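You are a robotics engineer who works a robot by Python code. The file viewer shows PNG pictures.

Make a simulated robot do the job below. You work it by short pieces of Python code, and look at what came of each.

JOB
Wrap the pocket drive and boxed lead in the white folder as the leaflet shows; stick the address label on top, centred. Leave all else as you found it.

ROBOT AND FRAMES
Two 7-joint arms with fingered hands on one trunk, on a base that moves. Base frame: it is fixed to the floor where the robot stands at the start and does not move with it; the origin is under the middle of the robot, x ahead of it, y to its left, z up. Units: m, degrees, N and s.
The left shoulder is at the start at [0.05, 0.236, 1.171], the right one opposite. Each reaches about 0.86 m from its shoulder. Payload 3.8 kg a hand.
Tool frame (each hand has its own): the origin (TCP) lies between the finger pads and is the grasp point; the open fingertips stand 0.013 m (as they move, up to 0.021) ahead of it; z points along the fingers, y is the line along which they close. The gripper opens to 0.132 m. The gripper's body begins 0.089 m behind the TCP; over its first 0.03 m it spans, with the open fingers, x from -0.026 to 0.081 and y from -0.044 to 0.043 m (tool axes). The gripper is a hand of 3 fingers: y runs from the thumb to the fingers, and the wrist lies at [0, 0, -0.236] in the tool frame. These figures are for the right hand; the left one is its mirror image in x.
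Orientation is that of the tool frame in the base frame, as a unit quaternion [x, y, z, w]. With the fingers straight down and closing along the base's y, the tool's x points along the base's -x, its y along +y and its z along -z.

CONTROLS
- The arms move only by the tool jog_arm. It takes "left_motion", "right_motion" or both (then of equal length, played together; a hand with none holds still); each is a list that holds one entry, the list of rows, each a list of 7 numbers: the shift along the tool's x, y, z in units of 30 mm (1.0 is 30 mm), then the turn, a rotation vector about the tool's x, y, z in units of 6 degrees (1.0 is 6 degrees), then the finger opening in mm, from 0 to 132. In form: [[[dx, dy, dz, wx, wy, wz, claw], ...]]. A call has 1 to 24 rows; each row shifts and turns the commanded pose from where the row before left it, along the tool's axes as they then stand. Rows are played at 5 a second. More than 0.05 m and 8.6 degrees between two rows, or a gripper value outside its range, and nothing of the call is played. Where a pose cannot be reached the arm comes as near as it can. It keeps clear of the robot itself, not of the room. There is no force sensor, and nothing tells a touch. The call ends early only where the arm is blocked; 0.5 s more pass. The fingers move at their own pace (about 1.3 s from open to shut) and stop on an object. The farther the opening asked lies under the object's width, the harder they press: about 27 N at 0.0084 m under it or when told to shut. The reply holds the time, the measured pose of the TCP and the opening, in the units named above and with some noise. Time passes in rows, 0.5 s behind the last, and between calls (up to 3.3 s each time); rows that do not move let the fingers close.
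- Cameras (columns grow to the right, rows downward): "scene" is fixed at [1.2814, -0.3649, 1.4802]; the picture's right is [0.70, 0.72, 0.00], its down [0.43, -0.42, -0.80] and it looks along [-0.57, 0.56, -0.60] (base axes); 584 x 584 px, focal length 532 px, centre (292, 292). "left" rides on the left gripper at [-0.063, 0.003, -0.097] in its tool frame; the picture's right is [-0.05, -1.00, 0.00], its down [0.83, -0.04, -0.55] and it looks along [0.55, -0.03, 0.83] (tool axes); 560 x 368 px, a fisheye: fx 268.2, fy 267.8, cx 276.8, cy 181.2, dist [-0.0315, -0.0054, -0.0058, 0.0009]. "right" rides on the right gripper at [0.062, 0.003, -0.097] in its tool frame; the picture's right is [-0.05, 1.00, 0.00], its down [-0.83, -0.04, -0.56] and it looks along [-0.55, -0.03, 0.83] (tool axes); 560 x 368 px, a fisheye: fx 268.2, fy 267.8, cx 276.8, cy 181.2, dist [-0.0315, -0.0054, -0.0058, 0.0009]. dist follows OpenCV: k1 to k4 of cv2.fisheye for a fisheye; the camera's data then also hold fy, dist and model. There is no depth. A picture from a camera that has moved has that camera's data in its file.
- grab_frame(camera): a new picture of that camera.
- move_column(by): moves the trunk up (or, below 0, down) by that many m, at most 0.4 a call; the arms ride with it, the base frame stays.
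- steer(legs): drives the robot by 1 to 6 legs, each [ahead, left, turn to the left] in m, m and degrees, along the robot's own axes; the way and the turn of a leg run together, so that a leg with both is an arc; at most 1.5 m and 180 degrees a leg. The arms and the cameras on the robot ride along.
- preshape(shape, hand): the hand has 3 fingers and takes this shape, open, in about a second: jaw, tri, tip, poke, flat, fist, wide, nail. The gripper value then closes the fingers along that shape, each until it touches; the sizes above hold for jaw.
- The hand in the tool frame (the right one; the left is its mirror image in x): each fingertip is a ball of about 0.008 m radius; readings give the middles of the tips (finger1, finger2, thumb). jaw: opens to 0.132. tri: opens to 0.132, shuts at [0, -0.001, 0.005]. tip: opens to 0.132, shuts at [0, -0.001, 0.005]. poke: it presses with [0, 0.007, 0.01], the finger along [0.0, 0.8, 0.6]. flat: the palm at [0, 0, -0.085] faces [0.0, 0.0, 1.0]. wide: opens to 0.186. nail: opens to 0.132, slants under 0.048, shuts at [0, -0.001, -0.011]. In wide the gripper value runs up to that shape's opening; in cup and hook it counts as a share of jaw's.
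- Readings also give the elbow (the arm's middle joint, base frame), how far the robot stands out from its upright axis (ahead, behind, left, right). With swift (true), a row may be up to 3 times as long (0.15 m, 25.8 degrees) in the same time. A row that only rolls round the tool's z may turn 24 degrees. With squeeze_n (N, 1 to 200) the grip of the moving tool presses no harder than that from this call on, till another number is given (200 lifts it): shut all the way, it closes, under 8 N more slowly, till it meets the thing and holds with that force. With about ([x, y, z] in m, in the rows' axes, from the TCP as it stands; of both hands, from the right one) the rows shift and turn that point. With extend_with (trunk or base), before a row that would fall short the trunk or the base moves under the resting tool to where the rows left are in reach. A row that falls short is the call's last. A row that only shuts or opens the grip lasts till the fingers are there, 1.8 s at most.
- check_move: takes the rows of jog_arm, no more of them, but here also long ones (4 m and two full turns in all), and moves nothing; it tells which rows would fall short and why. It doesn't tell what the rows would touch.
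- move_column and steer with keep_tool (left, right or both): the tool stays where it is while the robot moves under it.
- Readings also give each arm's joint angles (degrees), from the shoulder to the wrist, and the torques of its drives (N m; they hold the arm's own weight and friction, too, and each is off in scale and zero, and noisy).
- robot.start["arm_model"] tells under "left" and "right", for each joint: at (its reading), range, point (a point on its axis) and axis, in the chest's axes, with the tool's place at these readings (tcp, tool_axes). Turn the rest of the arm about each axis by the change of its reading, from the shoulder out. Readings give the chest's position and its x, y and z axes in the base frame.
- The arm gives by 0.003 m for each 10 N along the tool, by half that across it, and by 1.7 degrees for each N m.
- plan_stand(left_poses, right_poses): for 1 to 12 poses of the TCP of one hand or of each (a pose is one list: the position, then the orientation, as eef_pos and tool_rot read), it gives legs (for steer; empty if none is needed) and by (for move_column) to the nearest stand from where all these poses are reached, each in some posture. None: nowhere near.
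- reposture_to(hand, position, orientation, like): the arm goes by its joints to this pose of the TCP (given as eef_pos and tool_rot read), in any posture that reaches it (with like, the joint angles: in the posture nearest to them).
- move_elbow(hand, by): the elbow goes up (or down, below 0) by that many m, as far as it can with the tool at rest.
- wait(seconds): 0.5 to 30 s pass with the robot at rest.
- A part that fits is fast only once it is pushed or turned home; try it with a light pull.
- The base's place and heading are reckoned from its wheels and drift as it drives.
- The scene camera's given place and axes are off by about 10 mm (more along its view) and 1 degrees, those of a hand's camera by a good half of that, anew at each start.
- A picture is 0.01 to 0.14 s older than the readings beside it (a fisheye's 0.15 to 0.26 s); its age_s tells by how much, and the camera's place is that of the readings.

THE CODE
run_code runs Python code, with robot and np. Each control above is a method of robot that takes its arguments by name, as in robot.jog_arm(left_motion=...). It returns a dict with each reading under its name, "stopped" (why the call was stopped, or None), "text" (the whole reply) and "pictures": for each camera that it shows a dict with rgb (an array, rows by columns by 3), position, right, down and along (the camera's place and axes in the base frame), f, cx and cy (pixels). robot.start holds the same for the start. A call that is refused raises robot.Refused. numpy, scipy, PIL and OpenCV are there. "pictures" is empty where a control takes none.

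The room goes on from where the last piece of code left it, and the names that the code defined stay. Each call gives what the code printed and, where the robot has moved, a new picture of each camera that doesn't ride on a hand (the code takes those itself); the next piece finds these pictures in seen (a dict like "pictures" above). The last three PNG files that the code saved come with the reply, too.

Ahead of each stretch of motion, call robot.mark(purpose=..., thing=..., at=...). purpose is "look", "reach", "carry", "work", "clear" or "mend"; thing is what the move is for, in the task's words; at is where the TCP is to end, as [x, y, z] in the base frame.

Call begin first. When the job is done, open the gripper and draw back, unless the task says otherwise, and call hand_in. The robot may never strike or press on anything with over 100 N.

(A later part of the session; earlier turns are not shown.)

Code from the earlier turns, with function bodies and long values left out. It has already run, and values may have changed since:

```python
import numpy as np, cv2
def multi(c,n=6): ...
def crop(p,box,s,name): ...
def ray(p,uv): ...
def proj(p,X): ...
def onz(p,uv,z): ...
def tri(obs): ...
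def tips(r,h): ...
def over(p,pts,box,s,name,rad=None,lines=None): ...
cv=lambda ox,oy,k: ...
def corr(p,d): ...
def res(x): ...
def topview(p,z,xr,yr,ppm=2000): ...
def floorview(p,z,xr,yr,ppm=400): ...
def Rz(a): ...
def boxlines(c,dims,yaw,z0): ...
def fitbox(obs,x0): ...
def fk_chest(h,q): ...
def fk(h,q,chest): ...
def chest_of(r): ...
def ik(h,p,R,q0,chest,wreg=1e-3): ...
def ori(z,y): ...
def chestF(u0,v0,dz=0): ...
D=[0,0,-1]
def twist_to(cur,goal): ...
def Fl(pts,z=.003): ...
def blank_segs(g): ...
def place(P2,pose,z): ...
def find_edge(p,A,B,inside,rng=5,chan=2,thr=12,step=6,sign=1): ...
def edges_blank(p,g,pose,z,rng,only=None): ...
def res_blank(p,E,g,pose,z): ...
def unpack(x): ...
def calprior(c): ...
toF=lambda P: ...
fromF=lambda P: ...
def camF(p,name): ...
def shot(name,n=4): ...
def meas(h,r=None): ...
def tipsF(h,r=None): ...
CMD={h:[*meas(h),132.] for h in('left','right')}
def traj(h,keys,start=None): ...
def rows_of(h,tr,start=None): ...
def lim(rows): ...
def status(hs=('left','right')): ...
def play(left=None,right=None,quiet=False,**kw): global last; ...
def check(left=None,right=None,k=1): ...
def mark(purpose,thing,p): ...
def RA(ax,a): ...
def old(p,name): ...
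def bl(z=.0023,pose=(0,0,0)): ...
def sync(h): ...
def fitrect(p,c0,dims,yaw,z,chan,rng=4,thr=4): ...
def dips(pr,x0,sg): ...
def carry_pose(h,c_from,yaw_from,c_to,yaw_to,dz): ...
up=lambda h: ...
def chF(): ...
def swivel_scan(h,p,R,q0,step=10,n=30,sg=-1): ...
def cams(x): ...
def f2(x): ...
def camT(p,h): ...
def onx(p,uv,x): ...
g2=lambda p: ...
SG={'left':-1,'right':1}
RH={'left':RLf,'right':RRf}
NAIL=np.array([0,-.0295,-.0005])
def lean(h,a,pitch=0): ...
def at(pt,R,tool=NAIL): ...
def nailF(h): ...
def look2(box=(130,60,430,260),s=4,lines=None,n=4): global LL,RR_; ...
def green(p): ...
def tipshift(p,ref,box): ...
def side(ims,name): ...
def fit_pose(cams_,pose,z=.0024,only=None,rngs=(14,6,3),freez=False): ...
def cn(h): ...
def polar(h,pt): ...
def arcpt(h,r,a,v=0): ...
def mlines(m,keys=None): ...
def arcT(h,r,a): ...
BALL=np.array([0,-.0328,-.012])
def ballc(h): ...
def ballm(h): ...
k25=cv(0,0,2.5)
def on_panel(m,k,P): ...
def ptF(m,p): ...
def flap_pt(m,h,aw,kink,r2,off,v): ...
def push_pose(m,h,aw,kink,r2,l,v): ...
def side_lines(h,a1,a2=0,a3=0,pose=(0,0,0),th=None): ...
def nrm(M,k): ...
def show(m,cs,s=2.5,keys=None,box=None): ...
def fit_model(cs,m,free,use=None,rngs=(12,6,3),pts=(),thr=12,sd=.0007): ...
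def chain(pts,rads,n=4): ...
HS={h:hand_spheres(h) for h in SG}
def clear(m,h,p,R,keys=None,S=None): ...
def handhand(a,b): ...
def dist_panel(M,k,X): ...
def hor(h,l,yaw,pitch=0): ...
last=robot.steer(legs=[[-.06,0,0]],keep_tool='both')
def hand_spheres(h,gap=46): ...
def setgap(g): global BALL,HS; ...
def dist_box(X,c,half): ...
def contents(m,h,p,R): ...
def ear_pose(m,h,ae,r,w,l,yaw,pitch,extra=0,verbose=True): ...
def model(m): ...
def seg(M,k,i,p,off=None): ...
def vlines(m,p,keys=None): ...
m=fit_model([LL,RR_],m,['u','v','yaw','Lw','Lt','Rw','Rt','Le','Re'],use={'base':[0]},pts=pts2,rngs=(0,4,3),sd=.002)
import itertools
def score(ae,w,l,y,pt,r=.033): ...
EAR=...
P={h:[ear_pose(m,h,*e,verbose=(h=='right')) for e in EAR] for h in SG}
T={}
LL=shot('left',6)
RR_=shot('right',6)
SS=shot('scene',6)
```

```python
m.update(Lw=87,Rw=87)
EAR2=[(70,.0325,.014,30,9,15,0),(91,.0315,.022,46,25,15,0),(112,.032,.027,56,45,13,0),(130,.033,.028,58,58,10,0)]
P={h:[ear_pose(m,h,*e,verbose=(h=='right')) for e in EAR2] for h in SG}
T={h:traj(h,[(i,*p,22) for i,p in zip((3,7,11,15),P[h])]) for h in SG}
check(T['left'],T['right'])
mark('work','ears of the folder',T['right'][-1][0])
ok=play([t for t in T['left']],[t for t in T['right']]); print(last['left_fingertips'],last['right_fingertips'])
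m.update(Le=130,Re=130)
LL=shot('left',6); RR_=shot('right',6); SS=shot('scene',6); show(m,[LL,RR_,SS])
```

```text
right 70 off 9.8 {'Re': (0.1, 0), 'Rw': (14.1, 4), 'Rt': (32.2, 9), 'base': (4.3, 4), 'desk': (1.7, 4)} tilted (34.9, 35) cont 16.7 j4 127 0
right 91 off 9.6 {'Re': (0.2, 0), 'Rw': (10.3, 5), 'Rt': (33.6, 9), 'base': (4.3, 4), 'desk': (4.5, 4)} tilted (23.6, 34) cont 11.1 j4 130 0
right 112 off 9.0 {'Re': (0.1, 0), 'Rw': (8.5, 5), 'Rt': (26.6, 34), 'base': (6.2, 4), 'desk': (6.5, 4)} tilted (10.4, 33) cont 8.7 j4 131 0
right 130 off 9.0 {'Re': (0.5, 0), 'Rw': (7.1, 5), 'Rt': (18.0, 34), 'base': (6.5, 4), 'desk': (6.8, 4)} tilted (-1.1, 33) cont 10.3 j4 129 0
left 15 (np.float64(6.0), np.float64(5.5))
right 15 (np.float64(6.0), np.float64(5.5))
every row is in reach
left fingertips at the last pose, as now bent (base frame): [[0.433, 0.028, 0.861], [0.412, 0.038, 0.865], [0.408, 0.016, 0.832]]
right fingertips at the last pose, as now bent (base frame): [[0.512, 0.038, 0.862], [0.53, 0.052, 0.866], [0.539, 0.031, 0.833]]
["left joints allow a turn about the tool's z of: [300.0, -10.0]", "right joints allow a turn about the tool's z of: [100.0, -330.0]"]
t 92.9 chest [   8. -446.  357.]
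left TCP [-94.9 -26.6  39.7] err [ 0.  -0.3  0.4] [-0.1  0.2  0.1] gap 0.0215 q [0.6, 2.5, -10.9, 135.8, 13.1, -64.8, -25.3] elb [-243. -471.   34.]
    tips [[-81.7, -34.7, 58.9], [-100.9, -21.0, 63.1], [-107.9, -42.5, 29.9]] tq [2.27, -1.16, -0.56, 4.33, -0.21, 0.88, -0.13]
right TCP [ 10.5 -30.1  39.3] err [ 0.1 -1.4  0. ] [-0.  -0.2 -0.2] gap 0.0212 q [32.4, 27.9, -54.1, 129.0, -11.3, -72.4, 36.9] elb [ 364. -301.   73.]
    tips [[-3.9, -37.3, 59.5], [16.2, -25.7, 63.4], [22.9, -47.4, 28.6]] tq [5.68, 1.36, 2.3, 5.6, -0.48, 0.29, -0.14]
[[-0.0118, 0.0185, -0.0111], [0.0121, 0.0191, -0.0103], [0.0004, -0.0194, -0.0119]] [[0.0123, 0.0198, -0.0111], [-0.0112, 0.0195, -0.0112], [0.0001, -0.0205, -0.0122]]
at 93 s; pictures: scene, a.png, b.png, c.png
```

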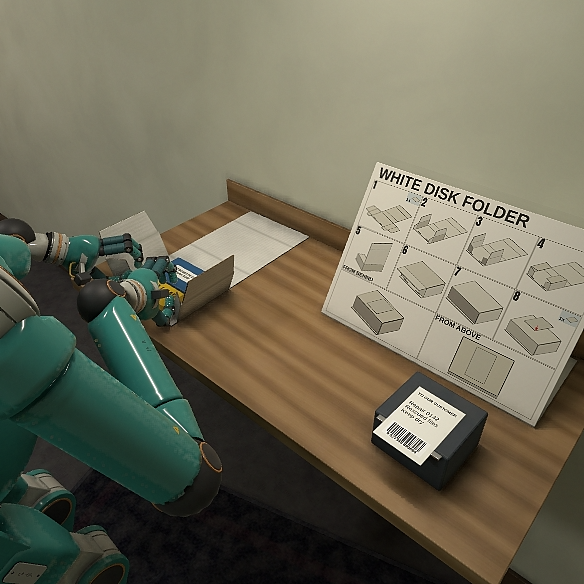

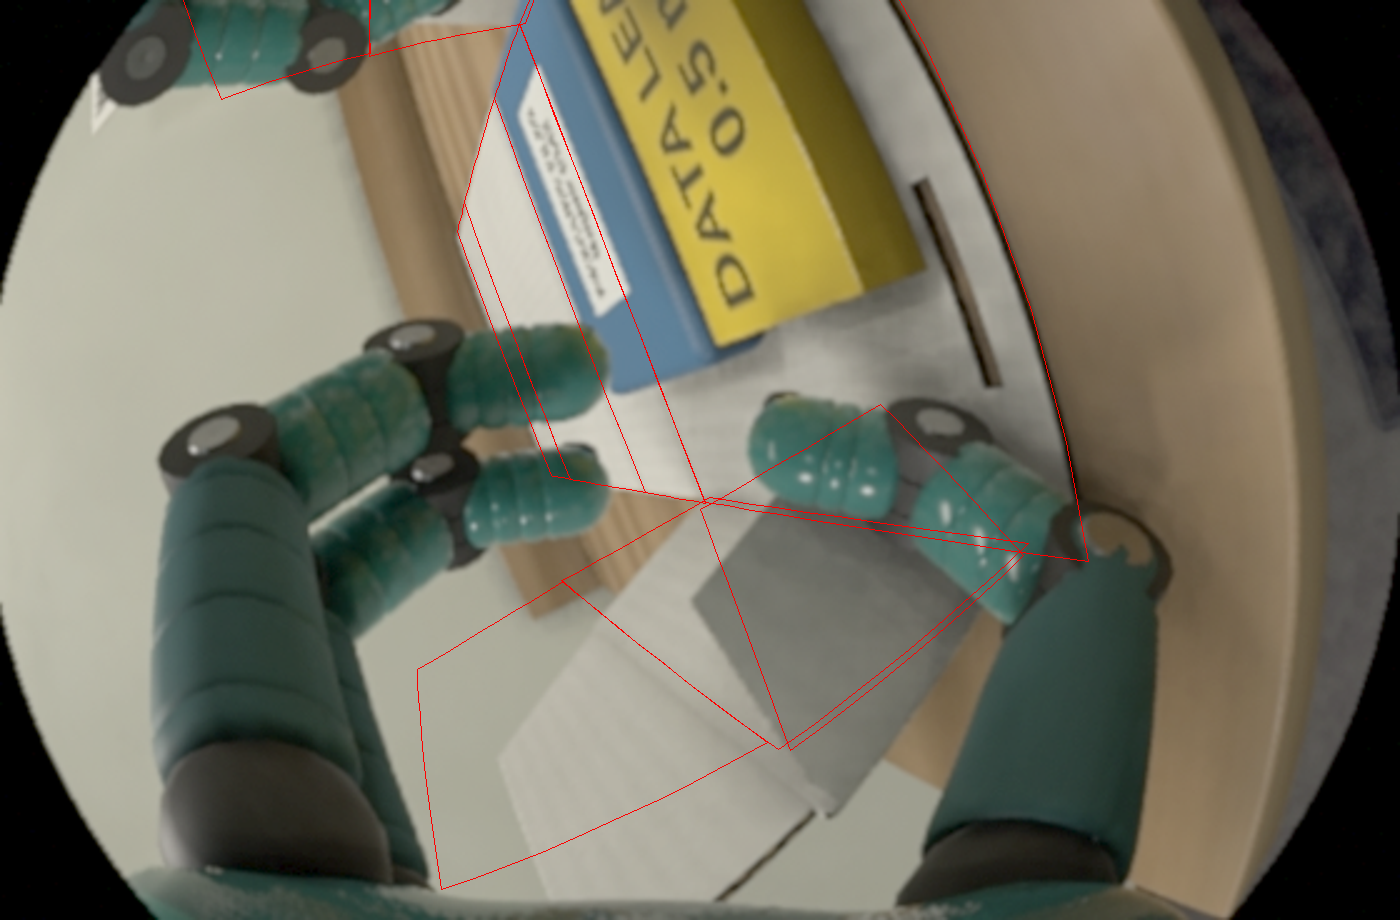

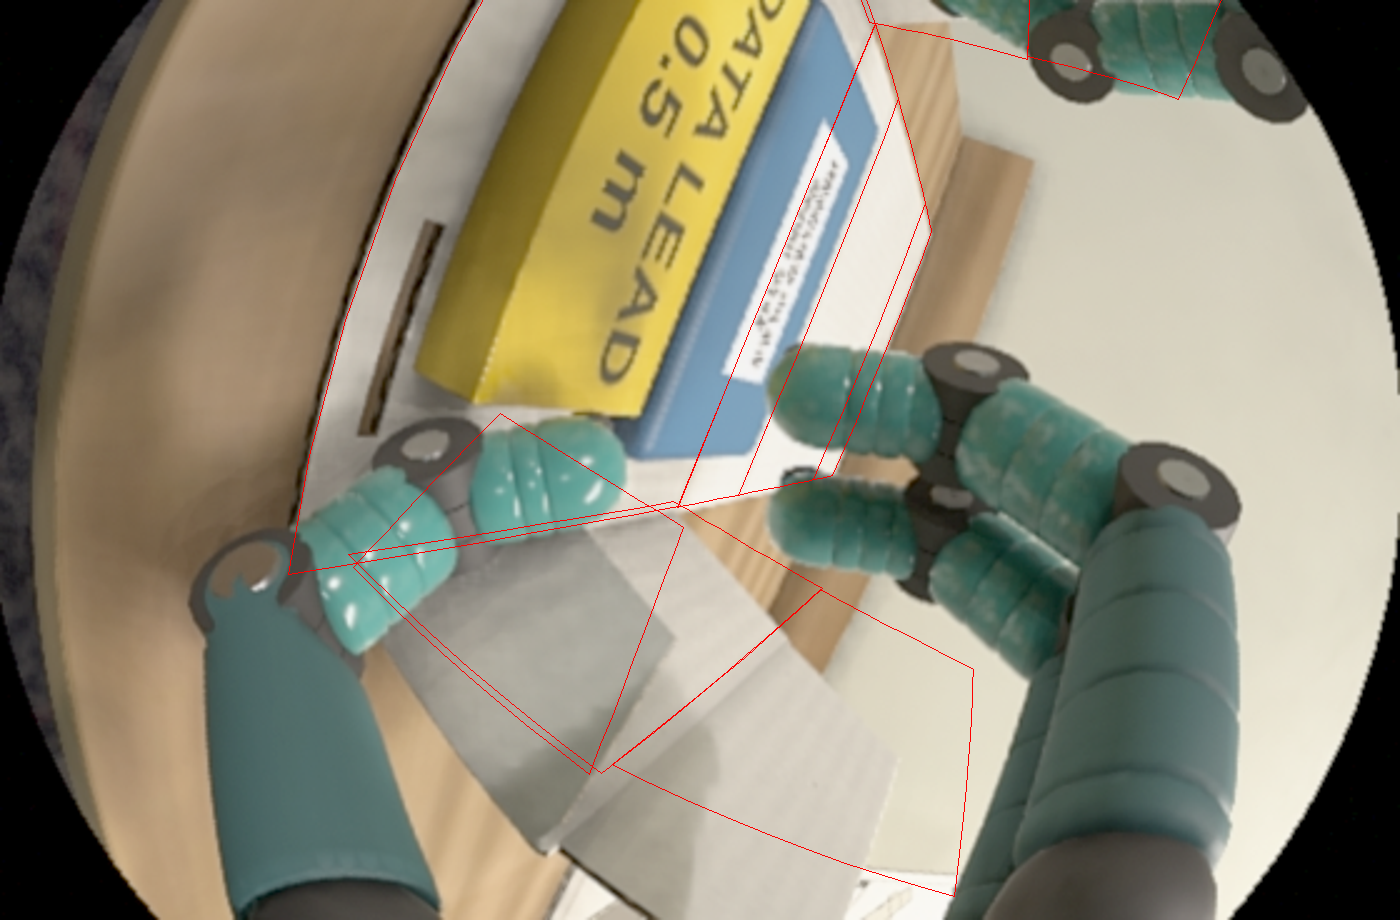

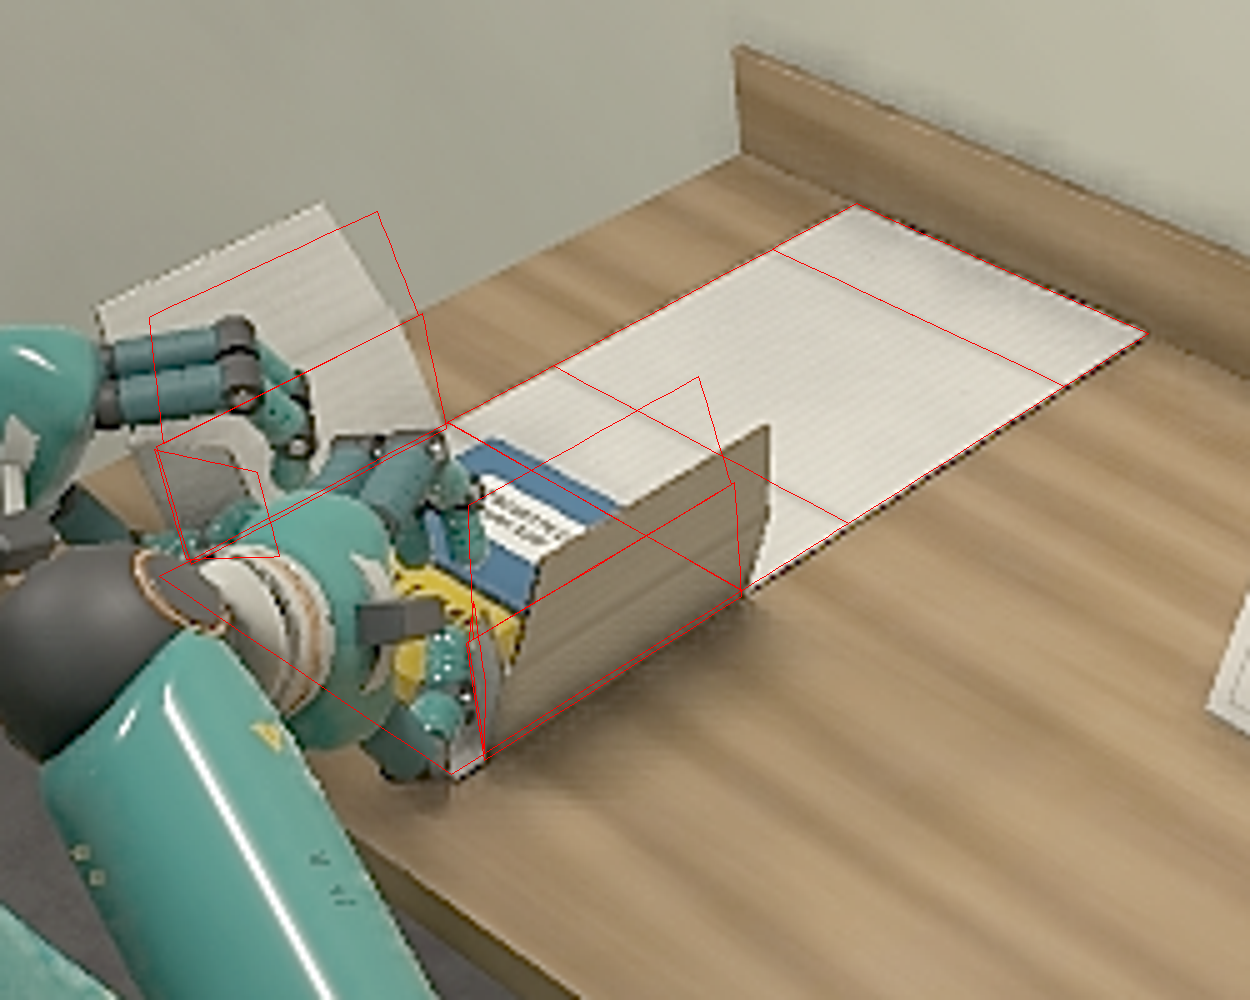

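```python
k5s=cv(80,170,5)
pts=[(0,'Le',2,k25(692,600)),(0,'Le',3,k25(830,818)),(0,'Lt',2,k25(497,760)),(1,'Re',2,k25(675,636)),(1,'Re',3,k25(545,855)),(1,'Rt',2,k25(897,758)),(2,'Lt',2,k5s(322,202)),(2,'Lt',1,k5s(100,305)),(2,'Rt',2,k5s(769,426)),(2,'Rt',1,k5s(540,557))]
m.update(Lw=68,Rw=68,Le=122,Re=122)
m=fit_model([LL,RR_,SS],m,['u','v','yaw','Lw','Lt','Rw','Rt','Le','Re'],use={'base':[0]},pts=pts+[(0,'slots',0,k25(993,385)),(0,'slots',1,k25(920,181)),(1,'slots',3,k25(367,434)),(1,'slots',2,k25(434,222))],rngs=(0,4,3),sd=.002)
show(m,[LL,RR_])
```

```text
{'u': -39.0, 'v': 8.2, 'yaw': -0.8, 'Lw': 67.2, 'Lt': -4.6, 'Rw': 70.6, 'Rt': 1.8, 'Le': 102.6, 'Re': 108.5} n 107 res 0.23 [-1.4 -0.2 -2.7  0.6  1.6 -1.7  0.5 -1.   0.1]
at 93 s; pictures: a.png, b.png
```

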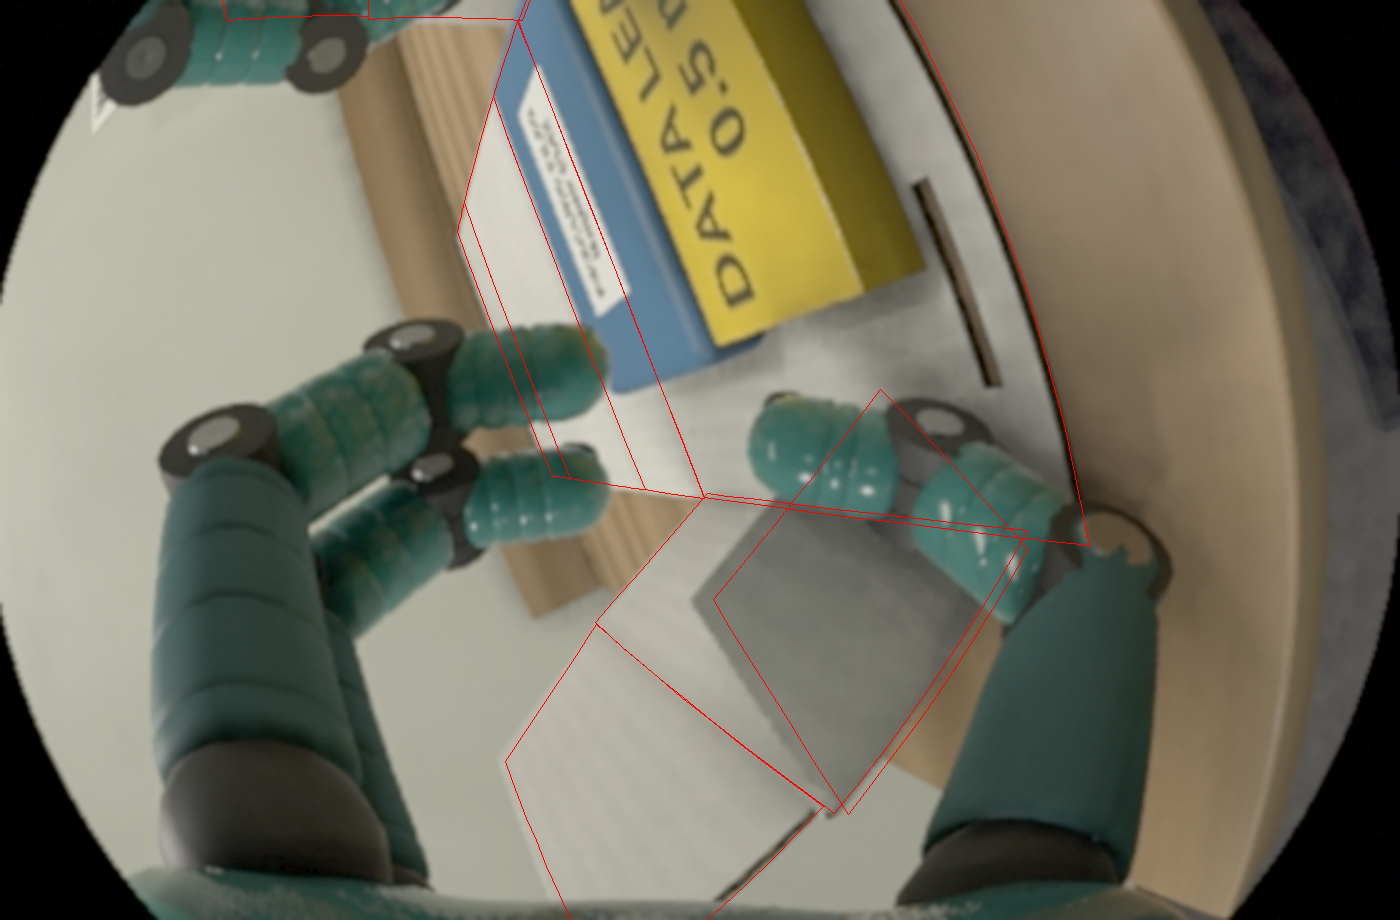

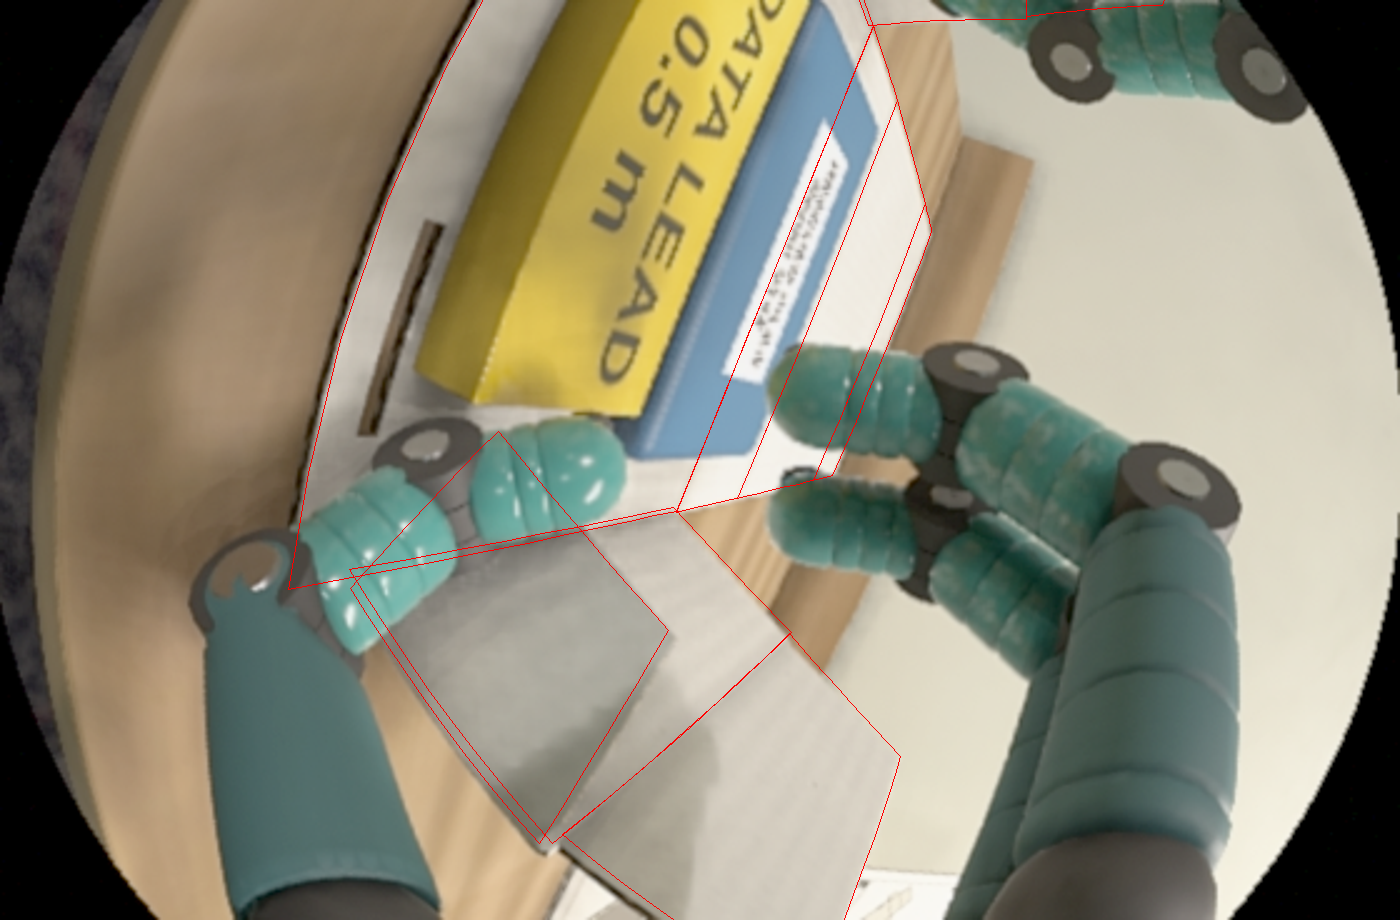

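```python
m.update(u=-.0405,yaw=-1.2,Lt=0,Rt=4)
def ear_angle(m,h,p,R,aw):
    k='L' if h=='left' else 'R'; X=p+HS[h][:,:3]@R.T
    for ae in range(60,170):
        mm=dict(m); mm[k+'w']=aw; mm[k+'e']=ae; M=model(mm); d=dist_panel(M,k+'e',X)-HS[h][:,3]
        n=nrm(M,k+'e'); sd=(X[:6]-M[k+'e'][0])@n
        if d.min()>=0 and sd.max()<0: return ae,int(d.argmin()),clear(mm,h,p,R,[k+'w',k+'t','base'])
for h in SG:
    p,R=meas(h); print(h,'now',ear_angle(m,h,p,R,68))
    for dd,l,y,pt in (([.004,.005,-.004],58,58,10),([.007,.005,-.005],55,62,10),([.010,.003,-.006],52,62,8),([.012,.003,-.007],50,64,8)):
        R2=hor(h,l,y,pt); p2=at(ballm(h)+[SG[h]*dd[0],dd[1],dd[2]],R2,BALL)
        print('  ',dd,[ear_angle(m,h,p2,R2,aw) for aw in(70,)],ear_angle(m,h,p2,R2,78)[0],contents(m,h,p2,R2),round(1000*float((SG[h]*((p2+HS[h][:,:3]@R2.T)[:,0]-m['u'])-HS[h][:,3]).min()),1))
```

```text
left now (124, 0, {'Lw': (11.3, 6), 'Lt': (36.5, 9), 'base': (7.1, 4), 'desk': (7.4, 4)})
   [0.004, 0.005, -0.004] [(141, 4, {'Lw': (3.6, 6), 'Lt': (32.6, 9), 'base': (3.1, 4), 'desk': (3.3, 4)})] 144 12.5 23.1
   [0.007, 0.005, -0.005] [(144, 4, {'Lw': (3.6, 5), 'Lt': (33.3, 9), 'base': (2.9, 4), 'desk': (3.2, 4)})] 149 14.6 17.1
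   [0.01, 0.003, -0.006] [(147, 4, {'Lw': (2.0, 5), 'Lt': (32.8, 9), 'base': (2.7, 4), 'desk': (3.0, 4)})] 155 17.0 19.7
Traceback (most recent call last):
  File "code59", line 13, in <module>
    print('  ',dd,[ear_angle(m,h,p2,R2,aw) for aw in(70,)],ear_angle(m,h,p2,R2,78)[0],contents(m,h,p2,R2),round(1000*float((SG[h]*((p2+HS[h][:,:3]@R2.T)[:,0]-m['u'])-HS[h][:,3]).min()),1))
                                                           ~~~~~~~~~~~~~~~~~~~~~~~^^^
TypeError: 'NoneType' object is not subscriptable
at 93 s; pictures: none, as the robot has not moved
```

```python
T={}
for h in SG:
    p,R=CMD[h][:2]; p1=p+[SG[h]*.0028,.0025,-.0035]
    b=ptF(m,[SG[h]*.066,-.078,.024]); b2=ptF(m,[SG[h]*.078,-.108,.040])
    T[h]=traj(h,[(3,p1,R,22),(4,p1,R,22),(9,at(b,hor(h,54,45,10),BALL),hor(h,54,45,10),22),(14,at(b2,hor(h,44,22,8),BALL),hor(h,44,22,8),22)])
check(T['left'],T['right']); print([handhand(a,b) for a,b in zip(T['left'],T['right'])])
mark('work','ears of the folder',T['right'][3][0])
ok=play(T['left'],T['right'])
m.update(Le=85,Re=85,Lw=86,Rw=86)
LL=shot('left',6); RR_=shot('right',6); SS=shot('scene',6); show(m,[LL,RR_,SS])
```

```text
left 14 (np.float64(9.7), np.float64(6.0))
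right 14 (np.float64(9.7), np.float64(6.0))
every row is in reach
left fingertips at the last pose, as now bent (base frame): [[0.436, -0.04, 0.867], [0.424, -0.019, 0.871], [0.403, -0.04, 0.843]]
right fingertips at the last pose, as now bent (base frame): [[0.526, -0.03, 0.868], [0.532, -0.007, 0.871], [0.557, -0.022, 0.843]]
[31.8, 34.3, 35.5, 35.5, 37.1, 41.5, 48.3, 45.2, 43.9, 44.8, 47.2, 50.3, 53.2, 54.8]
["left joints allow a turn about the tool's z of: [280.0, -110.0]", "right joints allow a turn about the tool's z of: [190.0, -300.0]"]
t 96.8 chest [   8. -445.  355.]
left TCP [-96.6 -90.6  45.7] err [ 2.  -0.1 -0.2] [ 0.2 -0.2  0.2] gap 0.0221 q [11.1, 25.1, -5.5, 137.9, 50.4, -86.2, -34.2] elb [-364. -397.   50.]
    tips [[-86.2, -102.3, 64.7], [-93.7, -79.9, 67.9], [-117.7, -97.6, 40.8]] tq [3.14, 4.78, 1.53, 3.41, 0.18, 0.5, -0.07]
right TCP [ 15.1 -91.9  47.9] err [1.7 1.  2. ] [-0.1 -0.2 -0.2] gap 0.0215 q [48.5, 48.7, -56.7, 135.8, 34.7, -61.5, 17.6] elb [ 448. -232.  173.]
    tips [[3.0, -103.3, 67.7], [12.5, -82.0, 70.8], [36.5, -100.0, 41.4]] tq [7.5, 5.13, 3.42, 4.41, -0.03, 0.71, -0.14]
at 97 s; pictures: scene, a.png, b.png, c.png
```

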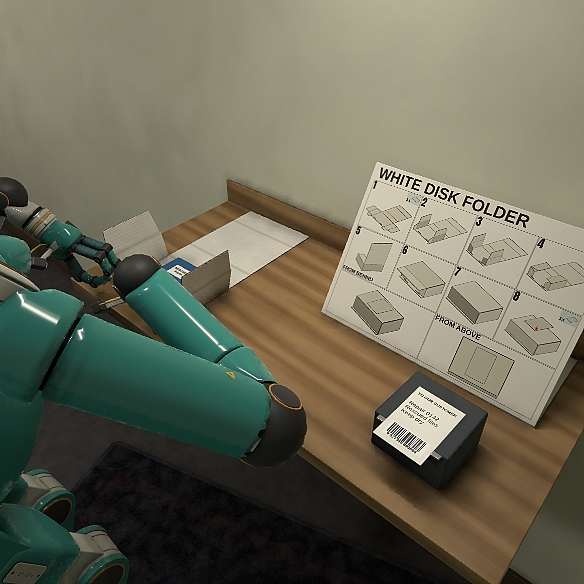

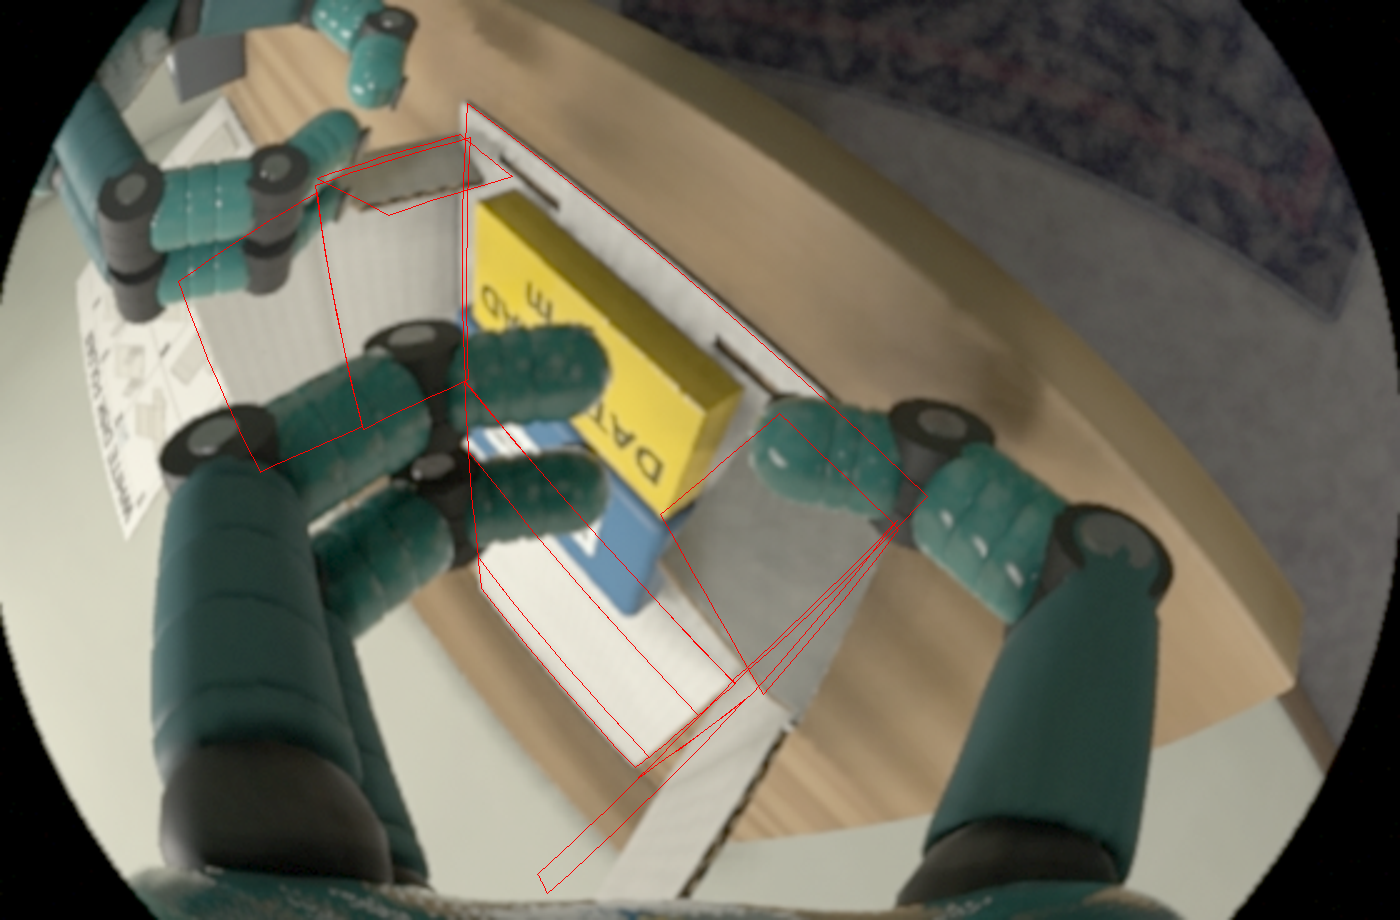

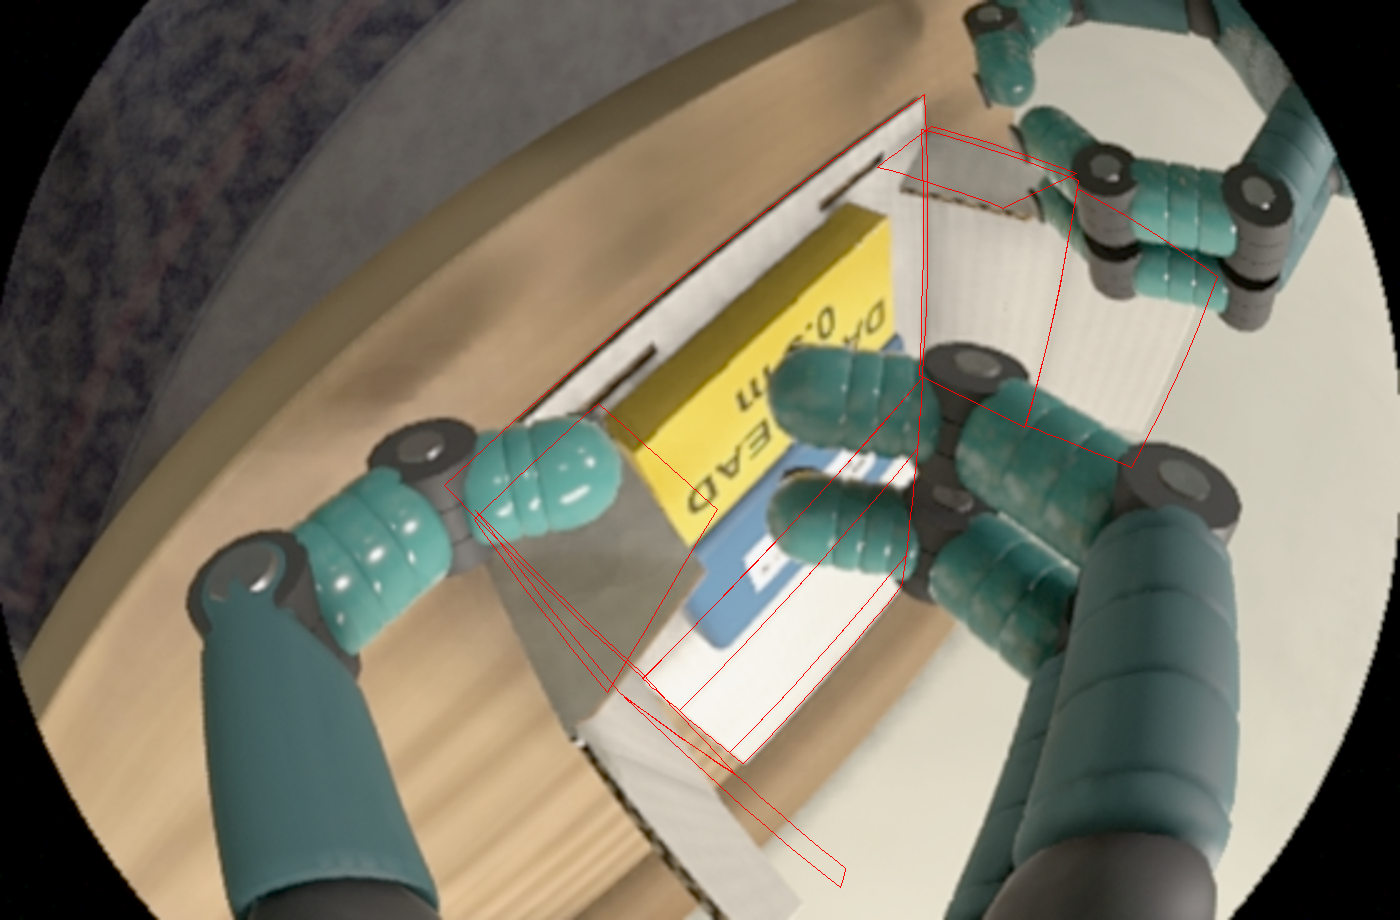

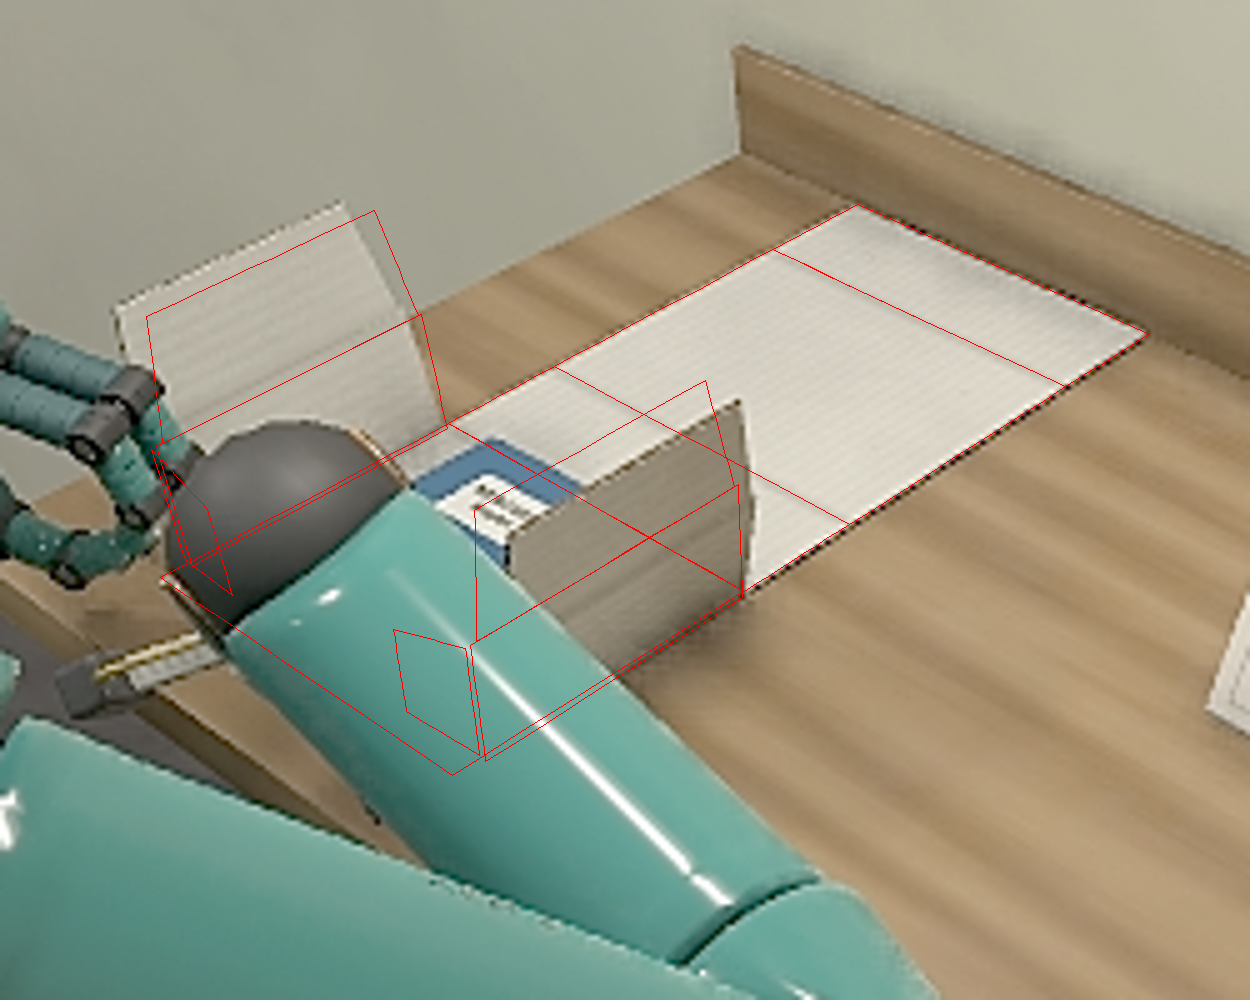

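```python
pts=[(0,'Le',2,k25(663,558)),(0,'Le',3,k25(797,724)),(1,'Re',2,k25(702,572)),(1,'Re',3,k25(578,738)),(0,'Re',2,k25(357,212)),(0,'Re',1,k25(483,184)),(1,'Le',2,k25(1040,220)),(1,'Le',1,k25(902,191)),
(2,'Lt',2,k5s(344,202)),(2,'Lt',1,k5s(117,308)),(2,'Rt',2,k5s(740,400)),(2,'Rt',1,k5s(510,533)),(2,'Rw',2,k5s(756,497)),
(0,'slots',1,k25(716,341)),(0,'slots',2,k25(558,208)),(0,'slots',3,k25(503,160)),(1,'slots',2,k25(654,349)),(1,'slots',1,k25(822,208)),(1,'slots',0,k25(882,158))]
m.update(Lw=76,Rw=76,Le=100,Re=95)
m=fit_model([LL,RR_,SS],m,['u','v','yaw','Lw','Lt','Rw','Rt','Le','Re'],use={'base':[0],'lid':[1,3]},pts=pts,rngs=(0,4,3),sd=.002)
show(m,[LL,RR_])
```

```text
{'u': -38.4, 'v': 7.8, 'yaw': -0.7, 'Lw': 75.2, 'Lt': -0.8, 'Rw': 77.2, 'Rt': 4.8, 'Le': 91.7, 'Re': 88.4} n 161 res 0.16 [ 0.1  0.4 -0.6 -0.3 -0.6 -1.7  0.2  0.1 -0.4]
at 97 s; pictures: a.png, b.png
```

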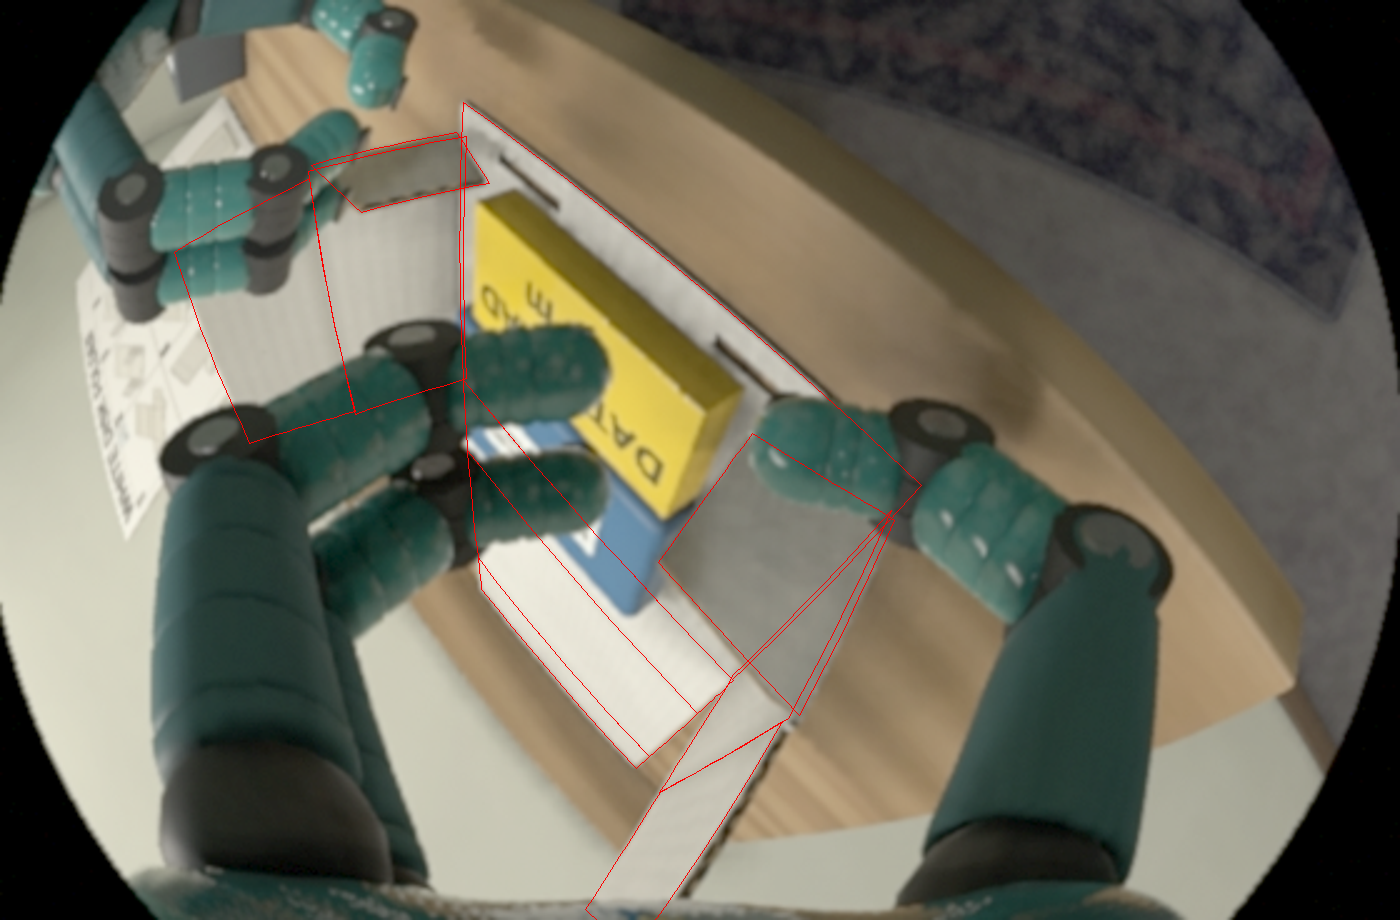

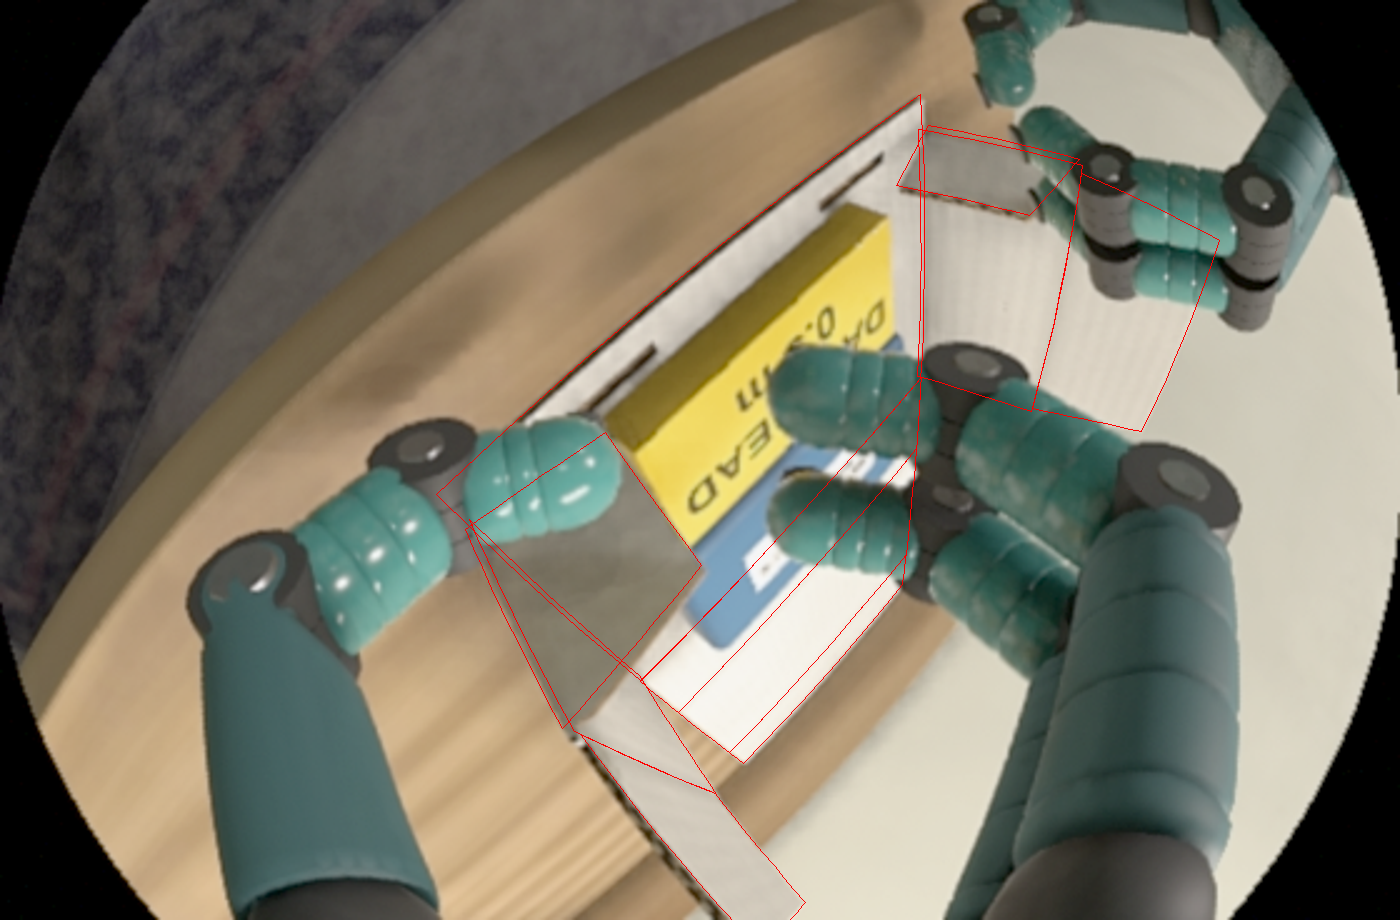

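```python
import inspect
LL=shot('left'); RR_=shot('right'); SS=shot('scene')
show(m,[LL,RR_,SS])
print(RH, D, NAIL, BALL, SG)
status()
```

```text
{'left': array([[-0.,  1.,  0.],
       [ 1.,  0.,  0.],
       [ 0.,  0., -1.]]), 'right': array([[-0., -1.,  0.],
       [-1.,  0.,  0.],
       [-0.,  0., -1.]])} [0, 0, -1] [ 0.     -0.0295 -0.0005] [ 0.    -0.021 -0.012] {'left': -1, 'right': 1}
left TCP [-96.6 -90.6  45.7] err [ 2.  -0.1 -0.2] [ 0.2 -0.2  0.2] gap 0.0221 q [11.1, 25.1, -5.5, 137.9, 50.4, -86.2, -34.2] elb [-364. -397.   50.]
    tips [[-86.2, -102.3, 64.7], [-93.7, -79.9, 67.9], [-117.7, -97.6, 40.8]] tq [3.14, 4.78, 1.53, 3.41, 0.18, 0.5, -0.07]
right TCP [ 15.1 -91.9  47.9] err [1.7 1.  2. ] [-0.1 -0.2 -0.2] gap 0.0215 q [48.5, 48.7, -56.7, 135.8, 34.7, -61.5, 17.6] elb [ 448. -232.  173.]
    tips [[3.0, -103.3, 67.7], [12.5, -82.0, 70.8], [36.5, -100.0, 41.4]] tq [7.5, 5.13, 3.42, 4.41, -0.03, 0.71, -0.14]
at 97 s; pictures: a.png, b.png, c.png
```

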